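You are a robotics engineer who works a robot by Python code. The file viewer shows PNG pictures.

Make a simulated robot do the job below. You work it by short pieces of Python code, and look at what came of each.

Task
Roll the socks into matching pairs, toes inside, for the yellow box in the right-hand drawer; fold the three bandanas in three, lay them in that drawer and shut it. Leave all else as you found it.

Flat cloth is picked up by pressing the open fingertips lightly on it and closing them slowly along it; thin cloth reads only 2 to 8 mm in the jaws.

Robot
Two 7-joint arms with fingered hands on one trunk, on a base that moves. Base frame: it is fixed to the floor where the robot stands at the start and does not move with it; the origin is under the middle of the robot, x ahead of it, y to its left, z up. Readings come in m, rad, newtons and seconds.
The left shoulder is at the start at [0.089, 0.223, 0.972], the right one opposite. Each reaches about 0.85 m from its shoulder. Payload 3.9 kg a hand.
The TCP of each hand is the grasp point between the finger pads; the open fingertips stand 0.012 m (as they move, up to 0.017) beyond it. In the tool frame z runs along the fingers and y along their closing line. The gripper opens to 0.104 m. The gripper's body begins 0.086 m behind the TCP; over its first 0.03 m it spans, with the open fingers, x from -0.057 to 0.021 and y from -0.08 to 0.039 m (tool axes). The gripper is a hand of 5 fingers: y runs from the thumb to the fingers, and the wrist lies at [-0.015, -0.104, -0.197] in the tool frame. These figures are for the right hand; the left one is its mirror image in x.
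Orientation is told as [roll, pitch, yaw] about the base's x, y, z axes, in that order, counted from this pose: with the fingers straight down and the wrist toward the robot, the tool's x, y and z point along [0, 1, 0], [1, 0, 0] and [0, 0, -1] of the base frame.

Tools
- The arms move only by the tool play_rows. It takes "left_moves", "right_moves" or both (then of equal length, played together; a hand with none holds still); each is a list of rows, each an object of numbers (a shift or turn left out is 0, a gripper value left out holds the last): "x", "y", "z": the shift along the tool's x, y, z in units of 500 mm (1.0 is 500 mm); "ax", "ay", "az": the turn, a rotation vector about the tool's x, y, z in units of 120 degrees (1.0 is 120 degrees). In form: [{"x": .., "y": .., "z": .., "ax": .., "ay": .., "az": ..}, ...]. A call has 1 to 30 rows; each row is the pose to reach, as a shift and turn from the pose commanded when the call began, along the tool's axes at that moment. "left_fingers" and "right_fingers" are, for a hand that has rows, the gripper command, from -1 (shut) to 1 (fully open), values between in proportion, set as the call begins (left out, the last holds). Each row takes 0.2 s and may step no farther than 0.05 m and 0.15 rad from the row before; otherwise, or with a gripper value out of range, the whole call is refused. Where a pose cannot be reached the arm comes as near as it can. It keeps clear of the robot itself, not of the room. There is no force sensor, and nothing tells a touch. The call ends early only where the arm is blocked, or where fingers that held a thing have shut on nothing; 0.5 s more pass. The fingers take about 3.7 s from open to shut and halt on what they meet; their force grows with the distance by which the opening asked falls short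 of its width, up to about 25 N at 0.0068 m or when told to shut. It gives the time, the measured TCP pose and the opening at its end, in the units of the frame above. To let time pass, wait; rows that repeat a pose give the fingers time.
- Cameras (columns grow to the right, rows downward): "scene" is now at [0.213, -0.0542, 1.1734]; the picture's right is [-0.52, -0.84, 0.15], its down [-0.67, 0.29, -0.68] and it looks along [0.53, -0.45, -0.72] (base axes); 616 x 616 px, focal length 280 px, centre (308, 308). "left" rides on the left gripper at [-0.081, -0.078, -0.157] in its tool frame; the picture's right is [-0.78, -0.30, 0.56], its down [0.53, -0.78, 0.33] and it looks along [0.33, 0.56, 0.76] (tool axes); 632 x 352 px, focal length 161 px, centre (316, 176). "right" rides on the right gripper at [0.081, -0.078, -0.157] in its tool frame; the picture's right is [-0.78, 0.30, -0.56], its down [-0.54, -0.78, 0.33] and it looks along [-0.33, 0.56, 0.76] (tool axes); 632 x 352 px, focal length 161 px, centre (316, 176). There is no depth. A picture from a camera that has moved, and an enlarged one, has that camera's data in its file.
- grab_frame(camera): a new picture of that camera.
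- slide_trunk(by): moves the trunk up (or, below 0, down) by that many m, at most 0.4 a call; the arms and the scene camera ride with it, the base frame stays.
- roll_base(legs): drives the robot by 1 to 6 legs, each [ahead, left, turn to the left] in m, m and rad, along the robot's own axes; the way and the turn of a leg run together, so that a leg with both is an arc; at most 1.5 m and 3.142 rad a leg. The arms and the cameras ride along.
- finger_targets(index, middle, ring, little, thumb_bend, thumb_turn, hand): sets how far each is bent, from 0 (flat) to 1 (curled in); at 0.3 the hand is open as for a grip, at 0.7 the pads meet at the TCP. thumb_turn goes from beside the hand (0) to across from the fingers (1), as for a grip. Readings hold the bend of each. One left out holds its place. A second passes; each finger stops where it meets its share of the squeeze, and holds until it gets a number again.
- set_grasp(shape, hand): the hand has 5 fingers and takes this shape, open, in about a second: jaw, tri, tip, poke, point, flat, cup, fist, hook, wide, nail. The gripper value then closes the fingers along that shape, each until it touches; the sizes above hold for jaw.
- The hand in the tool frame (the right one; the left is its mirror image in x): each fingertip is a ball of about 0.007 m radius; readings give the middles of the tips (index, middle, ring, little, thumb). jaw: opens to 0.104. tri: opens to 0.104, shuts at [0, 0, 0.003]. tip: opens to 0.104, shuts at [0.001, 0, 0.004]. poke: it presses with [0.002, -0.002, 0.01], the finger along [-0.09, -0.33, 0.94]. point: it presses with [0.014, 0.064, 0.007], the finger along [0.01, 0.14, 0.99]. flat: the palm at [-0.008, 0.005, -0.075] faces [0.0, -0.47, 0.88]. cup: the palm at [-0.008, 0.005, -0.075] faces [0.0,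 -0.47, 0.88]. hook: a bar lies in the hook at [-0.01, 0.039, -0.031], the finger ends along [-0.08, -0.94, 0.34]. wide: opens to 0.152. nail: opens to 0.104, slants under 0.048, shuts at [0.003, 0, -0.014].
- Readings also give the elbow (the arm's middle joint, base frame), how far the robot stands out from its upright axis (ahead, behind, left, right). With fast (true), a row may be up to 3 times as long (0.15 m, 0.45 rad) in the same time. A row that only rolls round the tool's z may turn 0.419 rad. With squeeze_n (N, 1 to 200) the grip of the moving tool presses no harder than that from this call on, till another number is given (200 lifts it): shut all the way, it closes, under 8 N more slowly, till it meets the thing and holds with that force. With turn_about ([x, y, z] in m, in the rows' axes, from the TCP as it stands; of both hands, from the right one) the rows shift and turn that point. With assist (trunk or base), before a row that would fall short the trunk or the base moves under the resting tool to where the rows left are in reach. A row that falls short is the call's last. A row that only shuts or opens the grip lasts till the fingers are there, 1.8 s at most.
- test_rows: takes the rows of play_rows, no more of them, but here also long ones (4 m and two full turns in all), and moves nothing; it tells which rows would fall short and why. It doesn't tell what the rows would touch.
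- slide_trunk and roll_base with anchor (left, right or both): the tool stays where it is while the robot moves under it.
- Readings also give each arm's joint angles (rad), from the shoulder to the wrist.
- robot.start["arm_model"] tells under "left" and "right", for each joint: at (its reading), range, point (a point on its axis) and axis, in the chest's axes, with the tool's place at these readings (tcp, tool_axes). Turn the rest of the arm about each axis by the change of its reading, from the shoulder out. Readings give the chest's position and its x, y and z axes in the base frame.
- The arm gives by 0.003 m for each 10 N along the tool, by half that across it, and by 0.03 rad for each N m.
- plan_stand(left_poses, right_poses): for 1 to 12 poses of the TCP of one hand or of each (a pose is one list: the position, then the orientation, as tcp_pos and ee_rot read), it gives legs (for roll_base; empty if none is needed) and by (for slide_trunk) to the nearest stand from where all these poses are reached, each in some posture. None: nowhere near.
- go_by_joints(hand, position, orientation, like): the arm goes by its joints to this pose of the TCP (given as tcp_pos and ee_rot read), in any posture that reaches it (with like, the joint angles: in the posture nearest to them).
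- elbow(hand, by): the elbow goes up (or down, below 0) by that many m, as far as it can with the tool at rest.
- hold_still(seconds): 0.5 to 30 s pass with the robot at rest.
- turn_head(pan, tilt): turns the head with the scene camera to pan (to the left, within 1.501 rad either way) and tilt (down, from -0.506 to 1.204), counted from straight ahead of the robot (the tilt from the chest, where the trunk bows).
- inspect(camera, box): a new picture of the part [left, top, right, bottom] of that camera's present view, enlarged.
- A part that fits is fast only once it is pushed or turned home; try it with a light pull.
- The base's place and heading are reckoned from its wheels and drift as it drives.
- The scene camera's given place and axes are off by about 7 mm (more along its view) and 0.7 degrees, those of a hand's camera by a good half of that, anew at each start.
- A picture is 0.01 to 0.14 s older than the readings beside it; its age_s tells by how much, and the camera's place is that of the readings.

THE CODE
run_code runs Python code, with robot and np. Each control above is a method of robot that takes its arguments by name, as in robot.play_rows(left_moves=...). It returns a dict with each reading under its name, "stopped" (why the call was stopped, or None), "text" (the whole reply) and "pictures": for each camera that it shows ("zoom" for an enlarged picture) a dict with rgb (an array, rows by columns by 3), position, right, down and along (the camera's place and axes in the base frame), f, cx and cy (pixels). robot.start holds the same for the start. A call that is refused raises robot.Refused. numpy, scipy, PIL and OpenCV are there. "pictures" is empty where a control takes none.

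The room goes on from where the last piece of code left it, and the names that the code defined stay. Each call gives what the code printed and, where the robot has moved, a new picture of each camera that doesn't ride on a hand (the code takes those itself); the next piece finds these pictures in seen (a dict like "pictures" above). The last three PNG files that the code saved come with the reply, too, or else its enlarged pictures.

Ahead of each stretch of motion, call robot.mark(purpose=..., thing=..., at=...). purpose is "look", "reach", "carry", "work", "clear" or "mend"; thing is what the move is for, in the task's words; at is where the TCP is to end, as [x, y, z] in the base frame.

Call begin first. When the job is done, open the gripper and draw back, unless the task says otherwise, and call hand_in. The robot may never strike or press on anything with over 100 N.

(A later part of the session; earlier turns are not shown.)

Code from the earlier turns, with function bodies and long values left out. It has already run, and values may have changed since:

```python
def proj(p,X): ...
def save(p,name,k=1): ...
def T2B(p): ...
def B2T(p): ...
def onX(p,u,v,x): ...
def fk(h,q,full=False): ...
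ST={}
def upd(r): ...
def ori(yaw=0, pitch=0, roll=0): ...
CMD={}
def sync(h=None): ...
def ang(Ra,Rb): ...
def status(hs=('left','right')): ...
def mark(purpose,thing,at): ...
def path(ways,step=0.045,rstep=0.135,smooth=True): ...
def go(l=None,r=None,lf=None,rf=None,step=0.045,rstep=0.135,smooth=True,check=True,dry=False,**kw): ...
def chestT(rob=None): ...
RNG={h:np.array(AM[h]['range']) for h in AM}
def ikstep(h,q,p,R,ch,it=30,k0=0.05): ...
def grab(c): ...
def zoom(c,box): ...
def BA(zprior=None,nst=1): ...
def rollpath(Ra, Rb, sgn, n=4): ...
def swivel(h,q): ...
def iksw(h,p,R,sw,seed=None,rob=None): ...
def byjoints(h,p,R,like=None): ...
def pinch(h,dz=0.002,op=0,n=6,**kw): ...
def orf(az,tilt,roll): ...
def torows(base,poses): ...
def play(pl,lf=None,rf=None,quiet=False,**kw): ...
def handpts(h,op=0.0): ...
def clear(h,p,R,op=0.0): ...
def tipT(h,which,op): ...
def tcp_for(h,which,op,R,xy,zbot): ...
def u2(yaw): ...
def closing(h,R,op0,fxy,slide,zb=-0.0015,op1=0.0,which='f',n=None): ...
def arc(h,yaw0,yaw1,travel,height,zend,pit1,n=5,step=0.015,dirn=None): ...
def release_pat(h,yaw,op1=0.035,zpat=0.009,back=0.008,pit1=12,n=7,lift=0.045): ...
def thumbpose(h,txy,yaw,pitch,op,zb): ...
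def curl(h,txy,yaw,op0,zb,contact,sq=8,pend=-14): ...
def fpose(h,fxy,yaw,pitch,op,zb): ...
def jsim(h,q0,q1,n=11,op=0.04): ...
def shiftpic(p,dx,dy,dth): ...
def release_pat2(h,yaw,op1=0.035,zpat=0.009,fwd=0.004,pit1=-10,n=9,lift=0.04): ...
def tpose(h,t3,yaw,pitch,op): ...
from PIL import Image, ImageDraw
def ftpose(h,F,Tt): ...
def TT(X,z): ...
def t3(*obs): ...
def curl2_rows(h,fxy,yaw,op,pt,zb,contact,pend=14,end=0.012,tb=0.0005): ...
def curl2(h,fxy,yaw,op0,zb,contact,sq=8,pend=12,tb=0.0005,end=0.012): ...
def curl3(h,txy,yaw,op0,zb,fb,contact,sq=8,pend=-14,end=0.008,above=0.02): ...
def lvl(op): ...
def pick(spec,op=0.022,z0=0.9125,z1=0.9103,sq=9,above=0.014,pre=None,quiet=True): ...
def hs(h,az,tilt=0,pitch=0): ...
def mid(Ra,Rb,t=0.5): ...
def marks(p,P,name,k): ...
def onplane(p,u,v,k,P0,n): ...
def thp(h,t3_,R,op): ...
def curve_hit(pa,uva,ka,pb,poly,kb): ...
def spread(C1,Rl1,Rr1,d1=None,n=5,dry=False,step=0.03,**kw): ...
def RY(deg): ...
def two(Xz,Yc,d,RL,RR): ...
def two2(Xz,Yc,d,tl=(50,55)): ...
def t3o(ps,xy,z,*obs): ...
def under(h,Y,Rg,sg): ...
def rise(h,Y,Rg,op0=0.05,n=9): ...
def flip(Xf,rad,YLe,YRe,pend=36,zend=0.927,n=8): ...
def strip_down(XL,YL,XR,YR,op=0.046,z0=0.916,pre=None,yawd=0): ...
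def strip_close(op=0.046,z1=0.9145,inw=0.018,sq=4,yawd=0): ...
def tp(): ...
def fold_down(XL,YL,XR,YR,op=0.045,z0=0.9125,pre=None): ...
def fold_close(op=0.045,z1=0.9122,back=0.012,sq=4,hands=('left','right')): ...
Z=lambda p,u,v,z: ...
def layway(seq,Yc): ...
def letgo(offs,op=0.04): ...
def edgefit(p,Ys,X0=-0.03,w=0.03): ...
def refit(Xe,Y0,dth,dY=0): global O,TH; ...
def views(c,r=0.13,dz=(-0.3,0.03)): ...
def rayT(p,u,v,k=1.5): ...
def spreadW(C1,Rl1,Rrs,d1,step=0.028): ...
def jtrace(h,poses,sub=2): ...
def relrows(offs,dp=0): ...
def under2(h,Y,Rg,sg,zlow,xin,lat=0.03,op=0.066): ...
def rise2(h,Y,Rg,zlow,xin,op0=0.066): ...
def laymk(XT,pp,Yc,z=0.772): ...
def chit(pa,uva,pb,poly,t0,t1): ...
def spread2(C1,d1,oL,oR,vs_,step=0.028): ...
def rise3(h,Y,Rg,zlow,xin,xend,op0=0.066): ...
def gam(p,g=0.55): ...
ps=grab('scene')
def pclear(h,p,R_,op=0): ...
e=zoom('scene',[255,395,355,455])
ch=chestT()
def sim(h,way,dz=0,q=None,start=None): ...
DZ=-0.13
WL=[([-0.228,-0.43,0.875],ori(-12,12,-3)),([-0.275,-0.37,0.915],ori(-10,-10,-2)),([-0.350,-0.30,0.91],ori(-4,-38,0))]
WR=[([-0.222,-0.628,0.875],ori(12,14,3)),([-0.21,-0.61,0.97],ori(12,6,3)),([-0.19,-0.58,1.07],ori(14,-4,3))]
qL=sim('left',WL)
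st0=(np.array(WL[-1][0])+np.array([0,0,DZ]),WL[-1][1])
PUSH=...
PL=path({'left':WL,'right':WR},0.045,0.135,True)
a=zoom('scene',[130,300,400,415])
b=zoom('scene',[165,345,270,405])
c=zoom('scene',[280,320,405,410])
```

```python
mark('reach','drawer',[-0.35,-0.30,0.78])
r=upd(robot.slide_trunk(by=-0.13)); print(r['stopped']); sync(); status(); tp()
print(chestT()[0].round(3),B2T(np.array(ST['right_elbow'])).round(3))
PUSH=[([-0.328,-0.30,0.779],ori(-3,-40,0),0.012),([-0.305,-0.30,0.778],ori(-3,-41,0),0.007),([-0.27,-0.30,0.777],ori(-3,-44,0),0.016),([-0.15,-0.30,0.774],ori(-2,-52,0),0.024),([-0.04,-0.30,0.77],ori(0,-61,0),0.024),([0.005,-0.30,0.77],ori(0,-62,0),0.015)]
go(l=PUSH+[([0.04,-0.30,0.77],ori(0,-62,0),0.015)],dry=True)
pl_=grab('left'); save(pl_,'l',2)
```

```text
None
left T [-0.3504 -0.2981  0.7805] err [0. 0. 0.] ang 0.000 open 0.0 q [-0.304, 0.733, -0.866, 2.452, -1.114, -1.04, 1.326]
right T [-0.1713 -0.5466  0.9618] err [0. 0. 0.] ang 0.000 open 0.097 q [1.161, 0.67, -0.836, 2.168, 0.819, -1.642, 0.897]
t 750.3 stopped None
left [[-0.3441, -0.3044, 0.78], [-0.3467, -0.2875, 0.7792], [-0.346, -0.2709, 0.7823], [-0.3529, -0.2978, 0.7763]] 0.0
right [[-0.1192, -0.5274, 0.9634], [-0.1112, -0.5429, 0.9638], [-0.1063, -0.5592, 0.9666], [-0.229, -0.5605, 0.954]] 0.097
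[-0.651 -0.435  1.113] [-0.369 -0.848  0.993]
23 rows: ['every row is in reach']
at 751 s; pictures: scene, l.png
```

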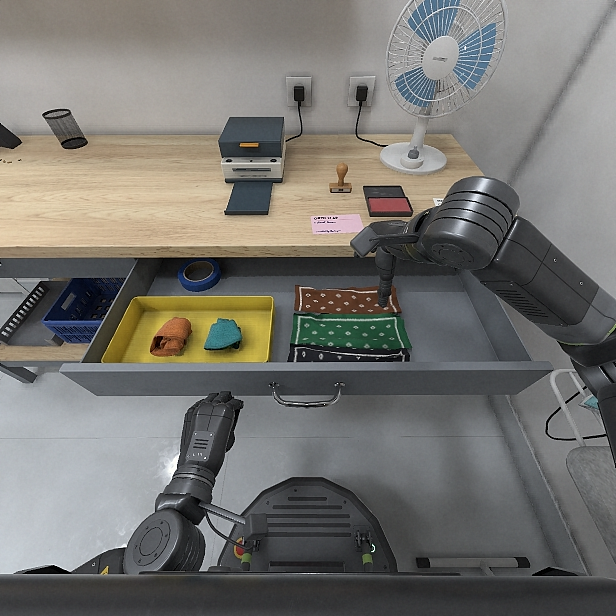

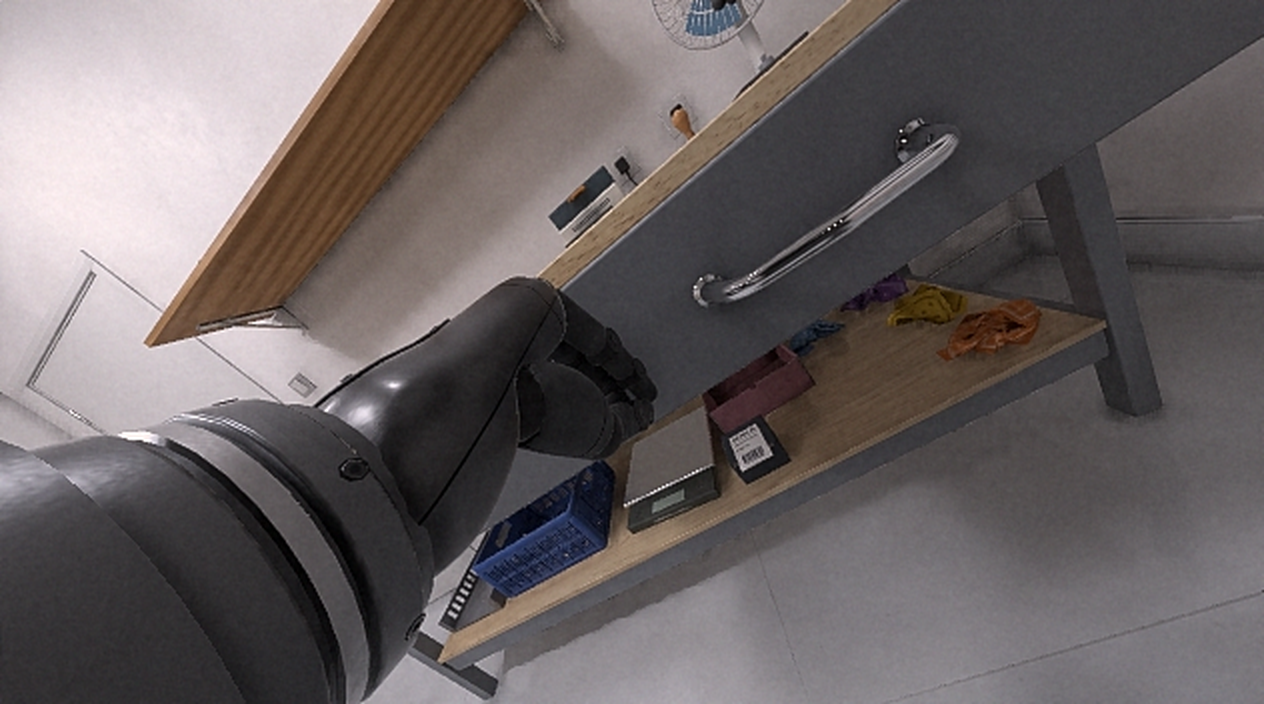

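```python
z1=zoom('scene',[500,310,616,470]); save(gam(z1,0.8),'z1',1.2)
Image.fromarray(ps['rgb'][360:520,480:616]).resize((816,960),Image.LANCZOS).save('z0.png')
for z in (0.86,0.9): 
    P=onplane(ps,527,434,1,[0,0,z],np.array([0,0,1.])); print('tip if z',z,P.round(3),(proj(z1,T2B(P))*1.2).round())
print(B2T(np.array(ST['left_elbow'])).round(3))
ch=chestT(); q=np.array(ST['right_joint angles']); print([(ch[0]+ch[1]@p).round(3).tolist() for p in fk('right',q,True)[2]])
Q,err,el=jtrace('left',path({'left':PUSH},0.045,0.135,True)['left']); print(err,el[::4].round(2))
```

```text
tip if z 0.86 [-0.36  -0.889  0.86 ] [580. 420.]
tip if z 0.9 [-0.374 -0.859  0.9  ] [607. 418.]
[-0.7   -0.004  0.871]
[[-0.612, -0.587, 1.11], [-0.611, -0.656, 1.111], [-0.543, -0.717, 1.073], [-0.37, -0.847, 0.994], [-0.331, -0.77, 1.042], [-0.287, -0.599, 1.147], [-0.252, -0.588, 1.107]]
4.342472878238536e-06 [[-0.7  -0.01  0.86]
 [-0.68 -0.02  0.85]
 [-0.63 -0.04  0.83]
 [-0.57 -0.07  0.82]
 [-0.51 -0.11  0.82]]
at 753 s; pictures: z1.png, z0.png
```

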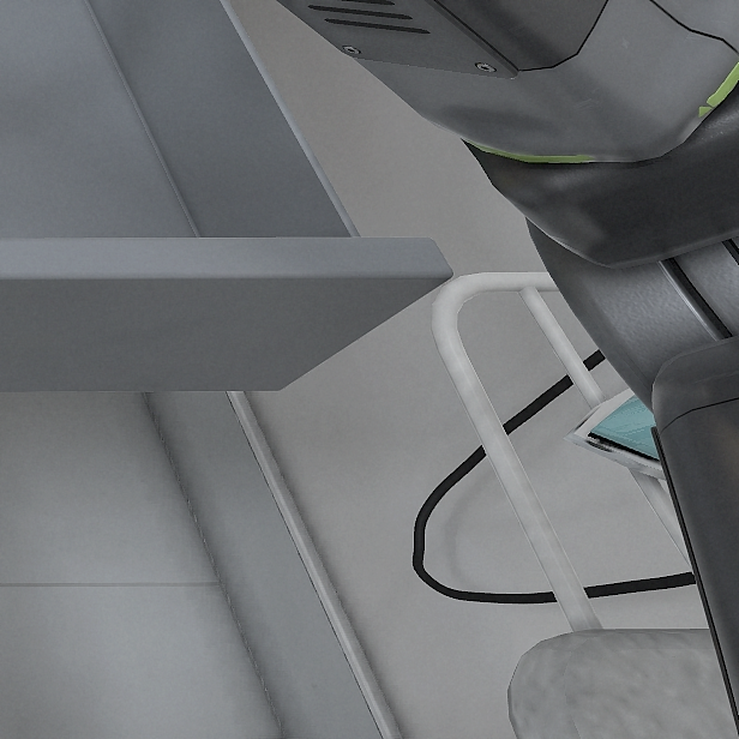

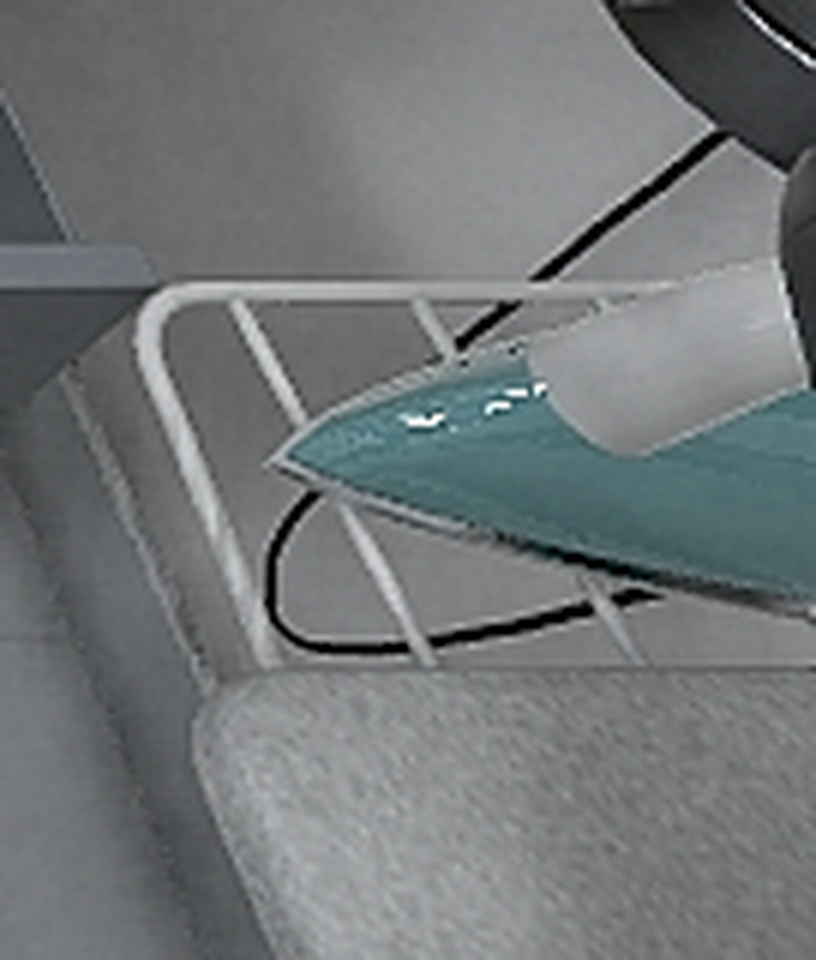

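```python
mark('work','drawer',[0.034,-0.30,0.77])
go(l=PUSH+[([0.026,-0.30,0.77],ori(0,-62,0),0.008)])
tp(); print(B2T(np.array(ST['right_elbow'])).round(3),B2T(np.array(ST['left_elbow'])).round(3))
pl_=grab('left'); save(gam(pl_,0.7),'l',2); pr_=grab('right'); save(gam(pr_,0.7),'r',2)
```

```text
left T [ 0.0276 -0.2999  0.7706] err [1.6 0.1 0.6] ang 0.006 open 0.0012 q [0.574, 0.276, -0.773, 1.213, -1.541, -0.646, 2.058]
t 758.7 stopped None
left [[0.0314, -0.3073, 0.7725], [0.0307, -0.2891, 0.7707], [0.029, -0.2725, 0.7734], [0.0247, -0.2986, 0.7634]] 0.0012
right [[-0.1156, -0.527, 0.9623], [-0.1093, -0.5438, 0.9617], [-0.1045, -0.5601, 0.9644], [-0.2272, -0.5614, 0.9523]] 0.097
[-0.369 -0.848  0.993] [-0.453 -0.135  0.833]
at 760 s; pictures: scene, l.png, r.png
```

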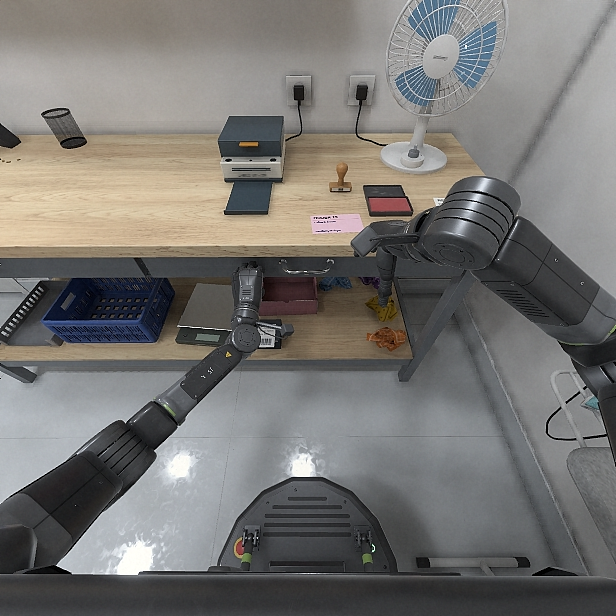

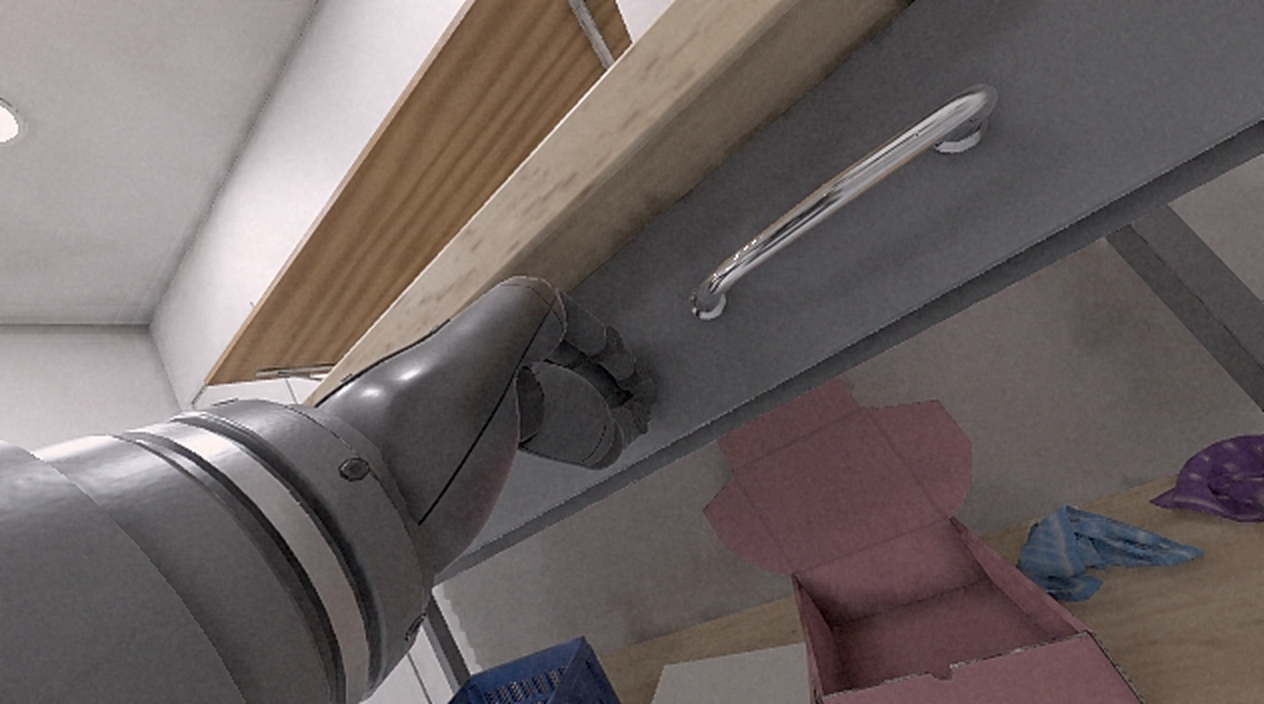

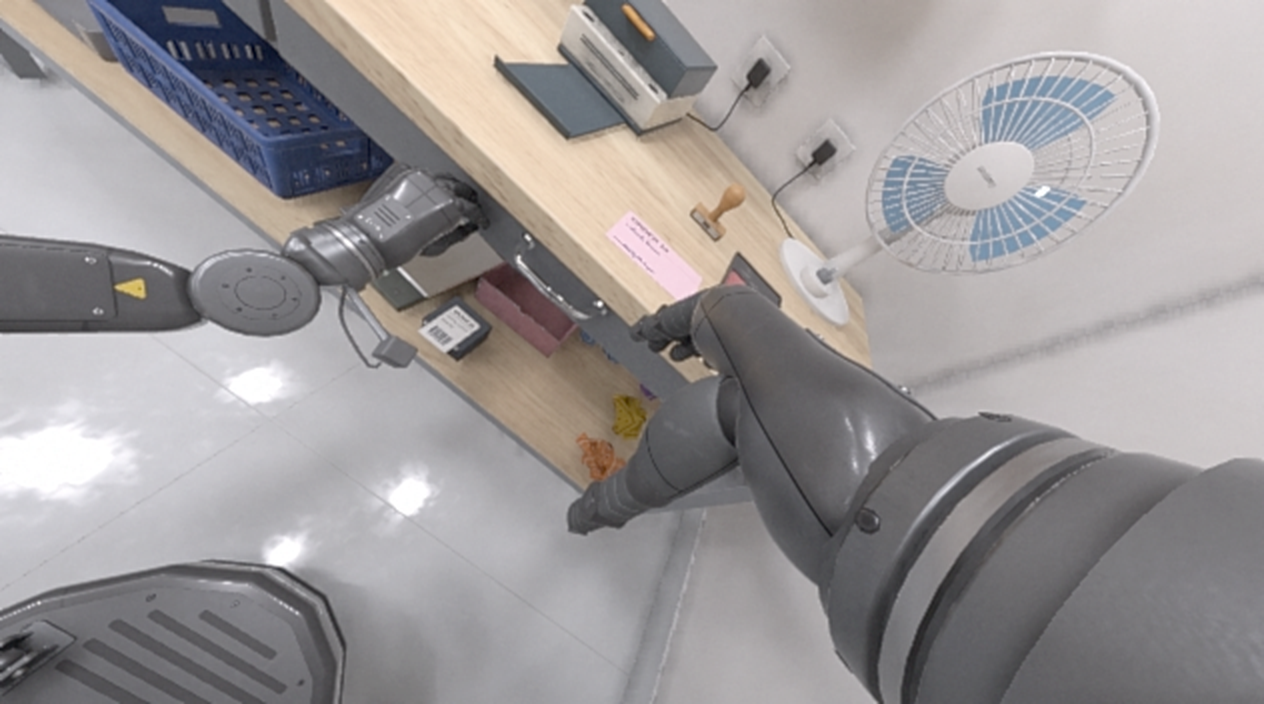

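```python
z1=zoom('scene',[90,235,200,300]); save(gam(z1,0.6),'z1',1.5)
z2=zoom('right',[90,0,200,60]); save(gam(z2,0.6),'z2',1.5)
```

```text
at 763 s; pictures: z1.png, z2.png
```

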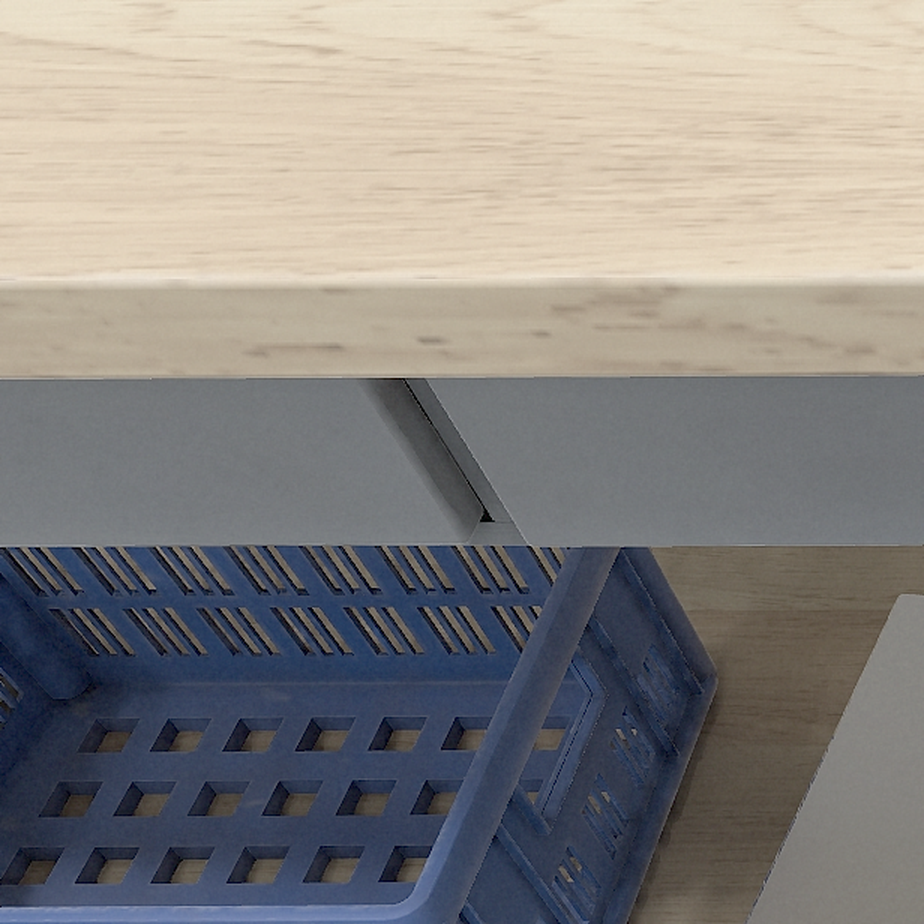

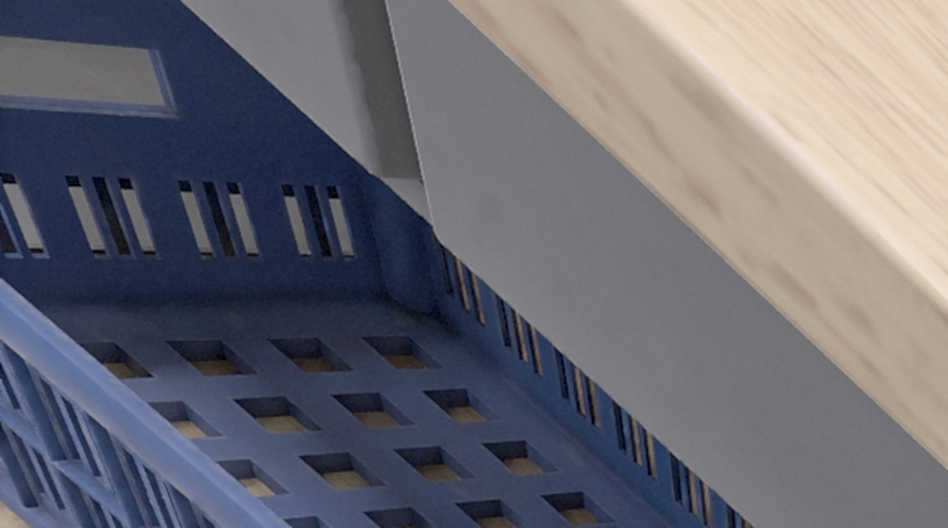

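```python
print('left front corner',t3((z1,468,543,1.5),(z2,369,173,1.5)))
print('right front corner',t3((z1,527,545,1.5),(z2,437,240,1.5)))
print(t3((z1,484,521,1.5),(z2,420,180,1.5)))
```

```text
left front corner (array([0.0345, 0.03  , 0.7444]), array([0.0001, 0.0001]))
right front corner (array([0.0376, 0.0128, 0.7399]), array([0.0005, 0.0005]))
(array([0.0461, 0.0291, 0.7437]), array([0.0002, 0.0002]))
at 763 s; pictures: none, as the robot has not moved
```

```python
p,R_=CMD['left']
play({'left':[(np.array([x,-0.30,0.77]),R_) for x in (0.030,0.033,0.036)]})
tp()
z1=zoom('scene',[90,235,200,300]); save(gam(z1,0.6),'z1',1.5)
z2=zoom('right',[90,0,200,60]); save(gam(z2,0.6),'z2',1.5)
```

```text
left T [ 0.0307 -0.3004  0.7726] err [-5.3 -0.4  2.6] ang 0.010 open 0.0 q [0.592, 0.267, -0.778, 1.185, -1.55, -0.644, 2.079]
t 766.0 stopped None
left [[0.0337, -0.3064, 0.7714], [0.0342, -0.2891, 0.772], [0.0322, -0.273, 0.7753], [0.0289, -0.2997, 0.7654]] 0.0
right [[-0.1184, -0.5268, 0.9635], [-0.1121, -0.5436, 0.9629], [-0.1073, -0.5598, 0.9657], [-0.2299, -0.5612, 0.9533]] 0.097
at 767 s; pictures: scene, z1.png, z2.png
```

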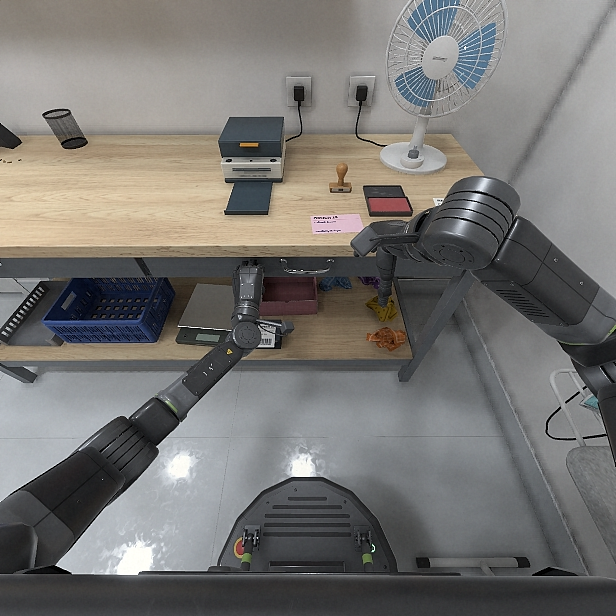

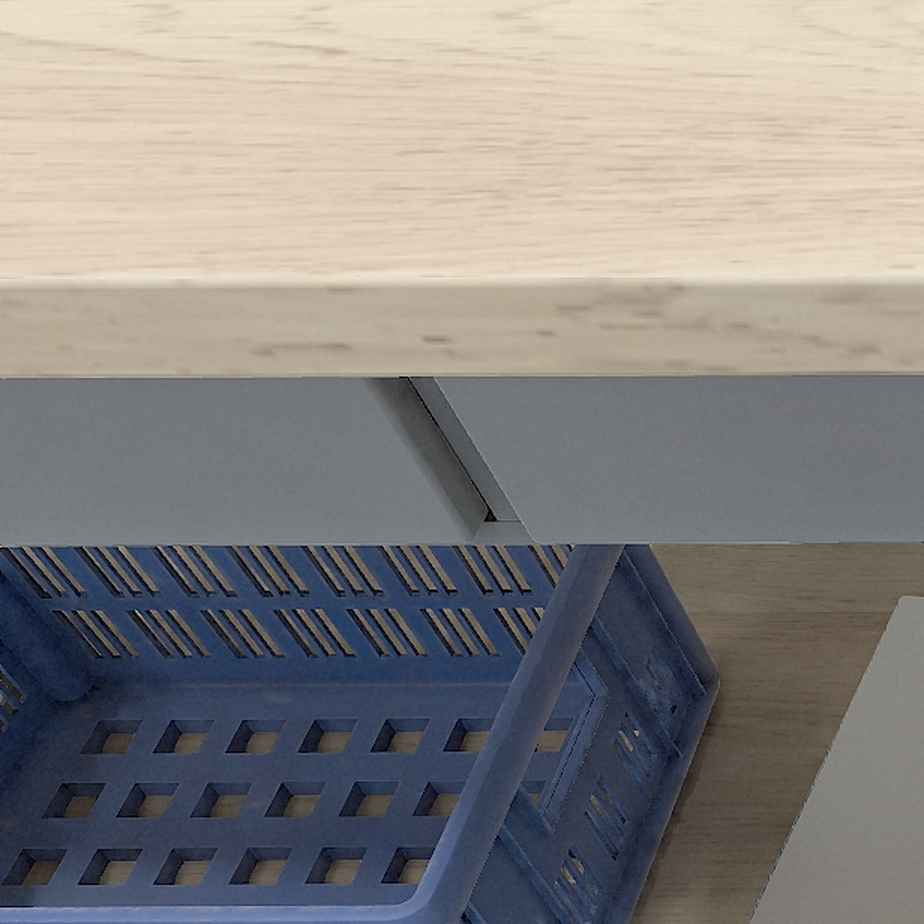

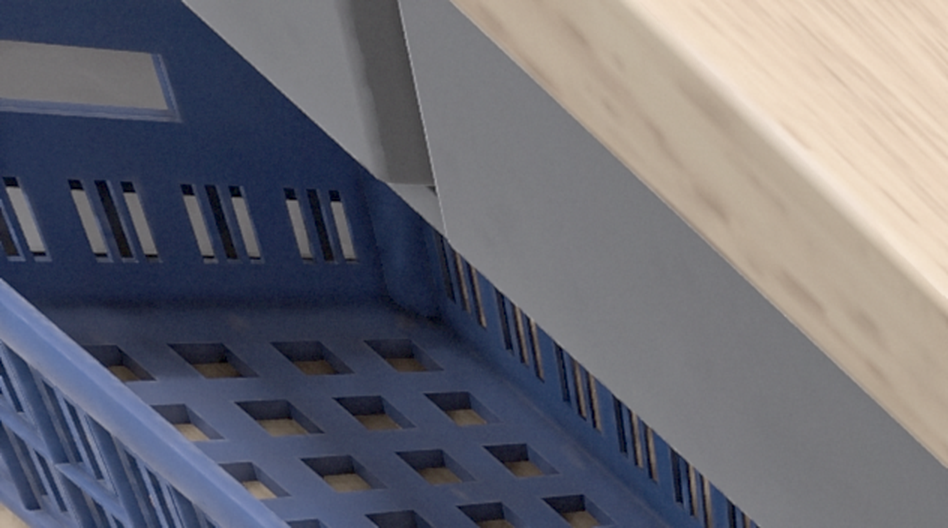

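```python
mark('clear','drawer',[-0.22,-0.27,0.82])
go(l=[([-0.01,-0.30,0.77],ori(0,-62,0),0.02),([-0.10,-0.29,0.78],ori(-2,-56,0),0.03),([-0.22,-0.27,0.82],ori(-4,-42,0),0.035)],lf=0.104)
z1=zoom('scene',[90,235,200,300]); save(gam(z1,0.6),'z1',1.5)
z2=zoom('right',[90,0,200,60]); save(gam(z2,0.6),'z2',1.5)
pl_=grab('left'); save(gam(pl_,0.7),'l',2)
```

```text
left T [-0.2201 -0.2698  0.8196] err [-0.1  0.2 -0.4] ang 0.005 open 0.0942 q [0.075, 0.763, -0.724, 2.344, -0.688, -0.976, 1.236]
t 770.4 stopped None
at 772 s; pictures: scene, z1.png, z2.png, l.png
```

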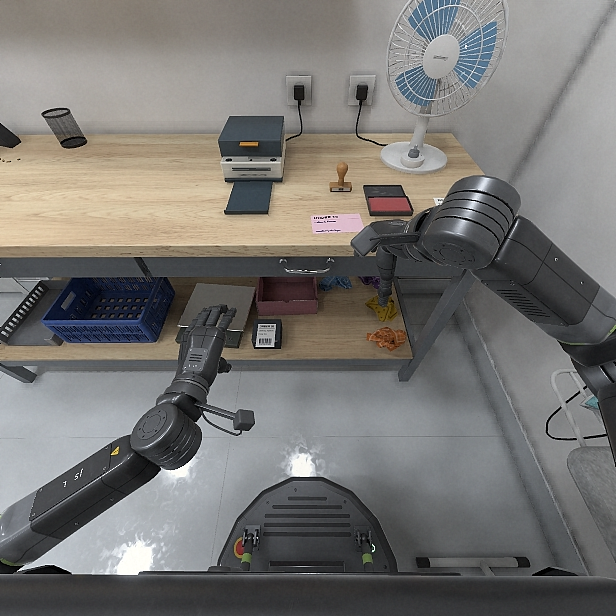

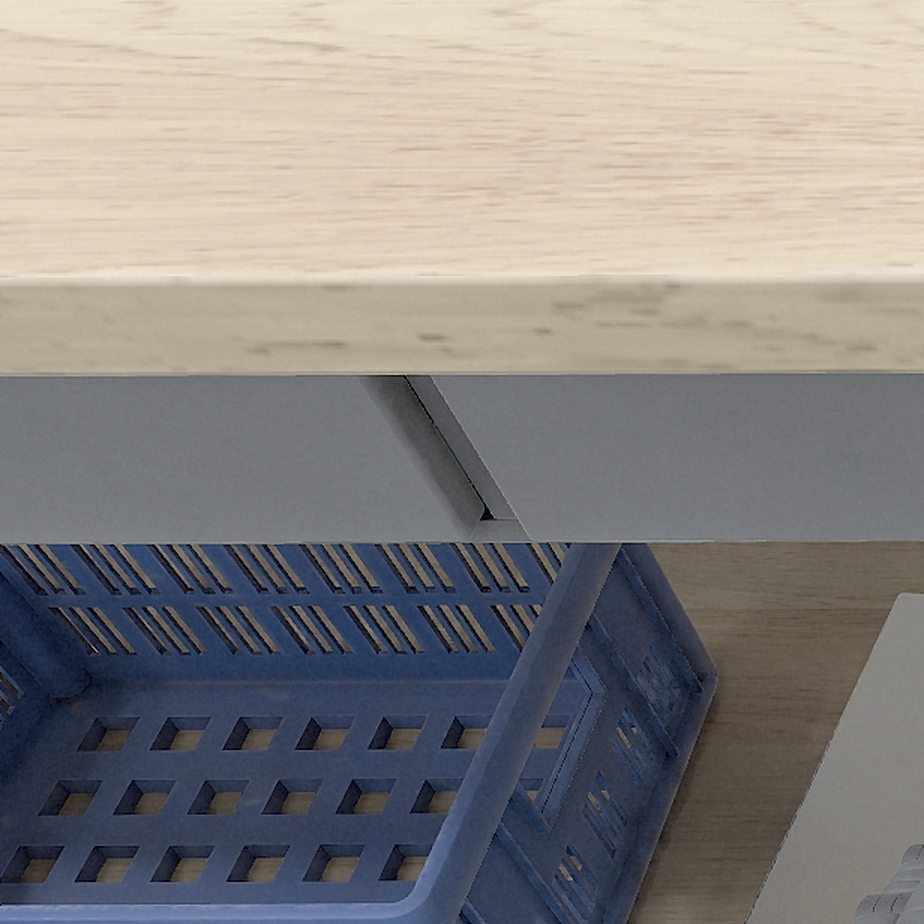

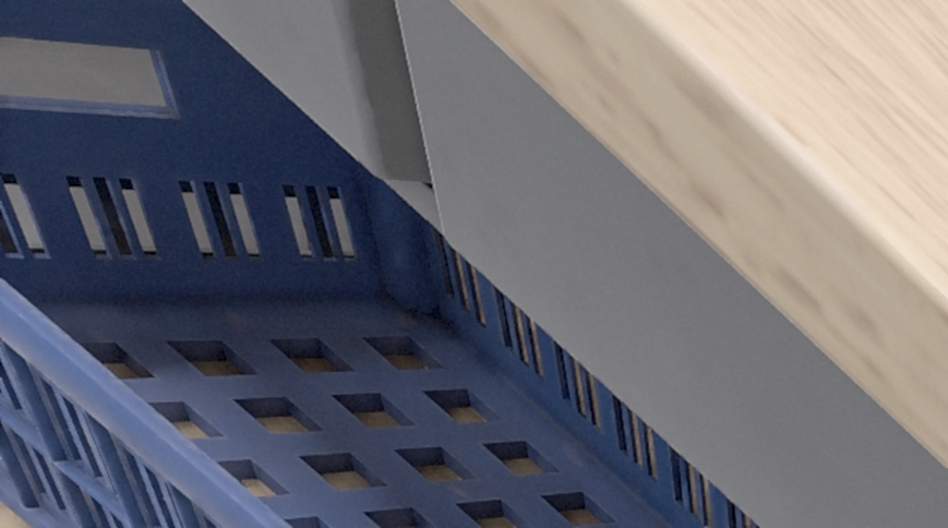

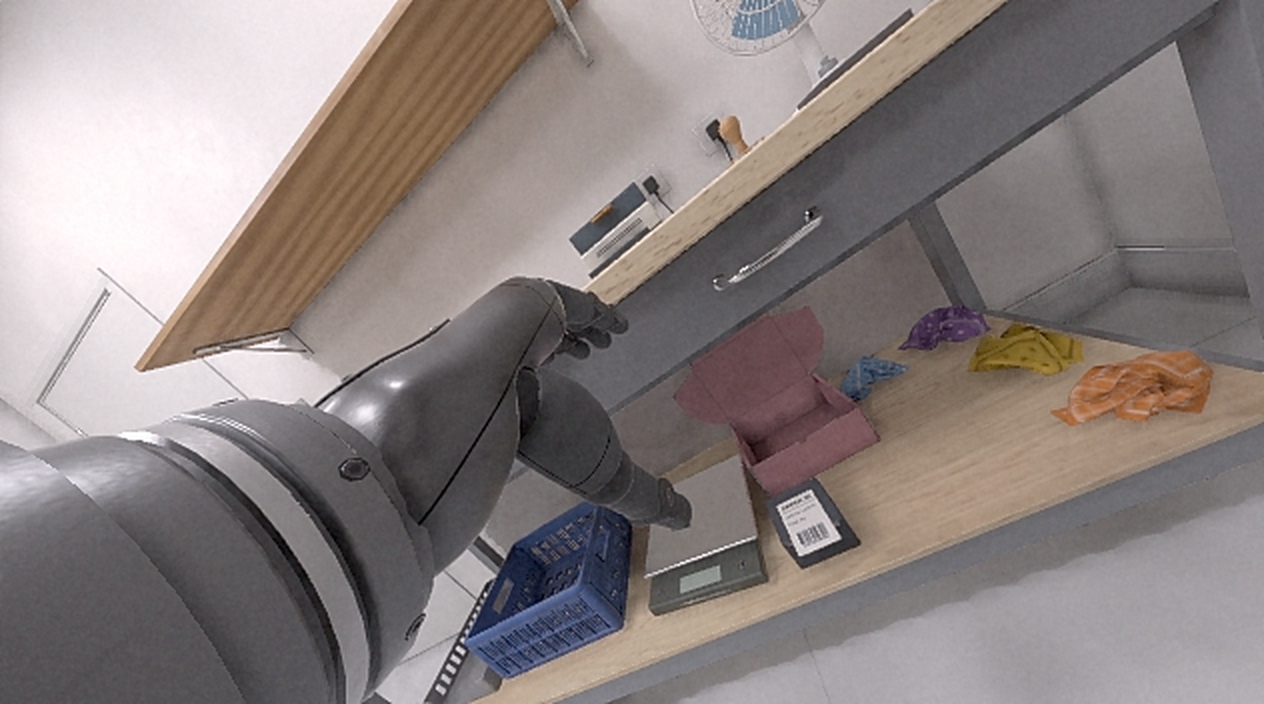

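Request:
hand_in()

```text
Handed in.
```

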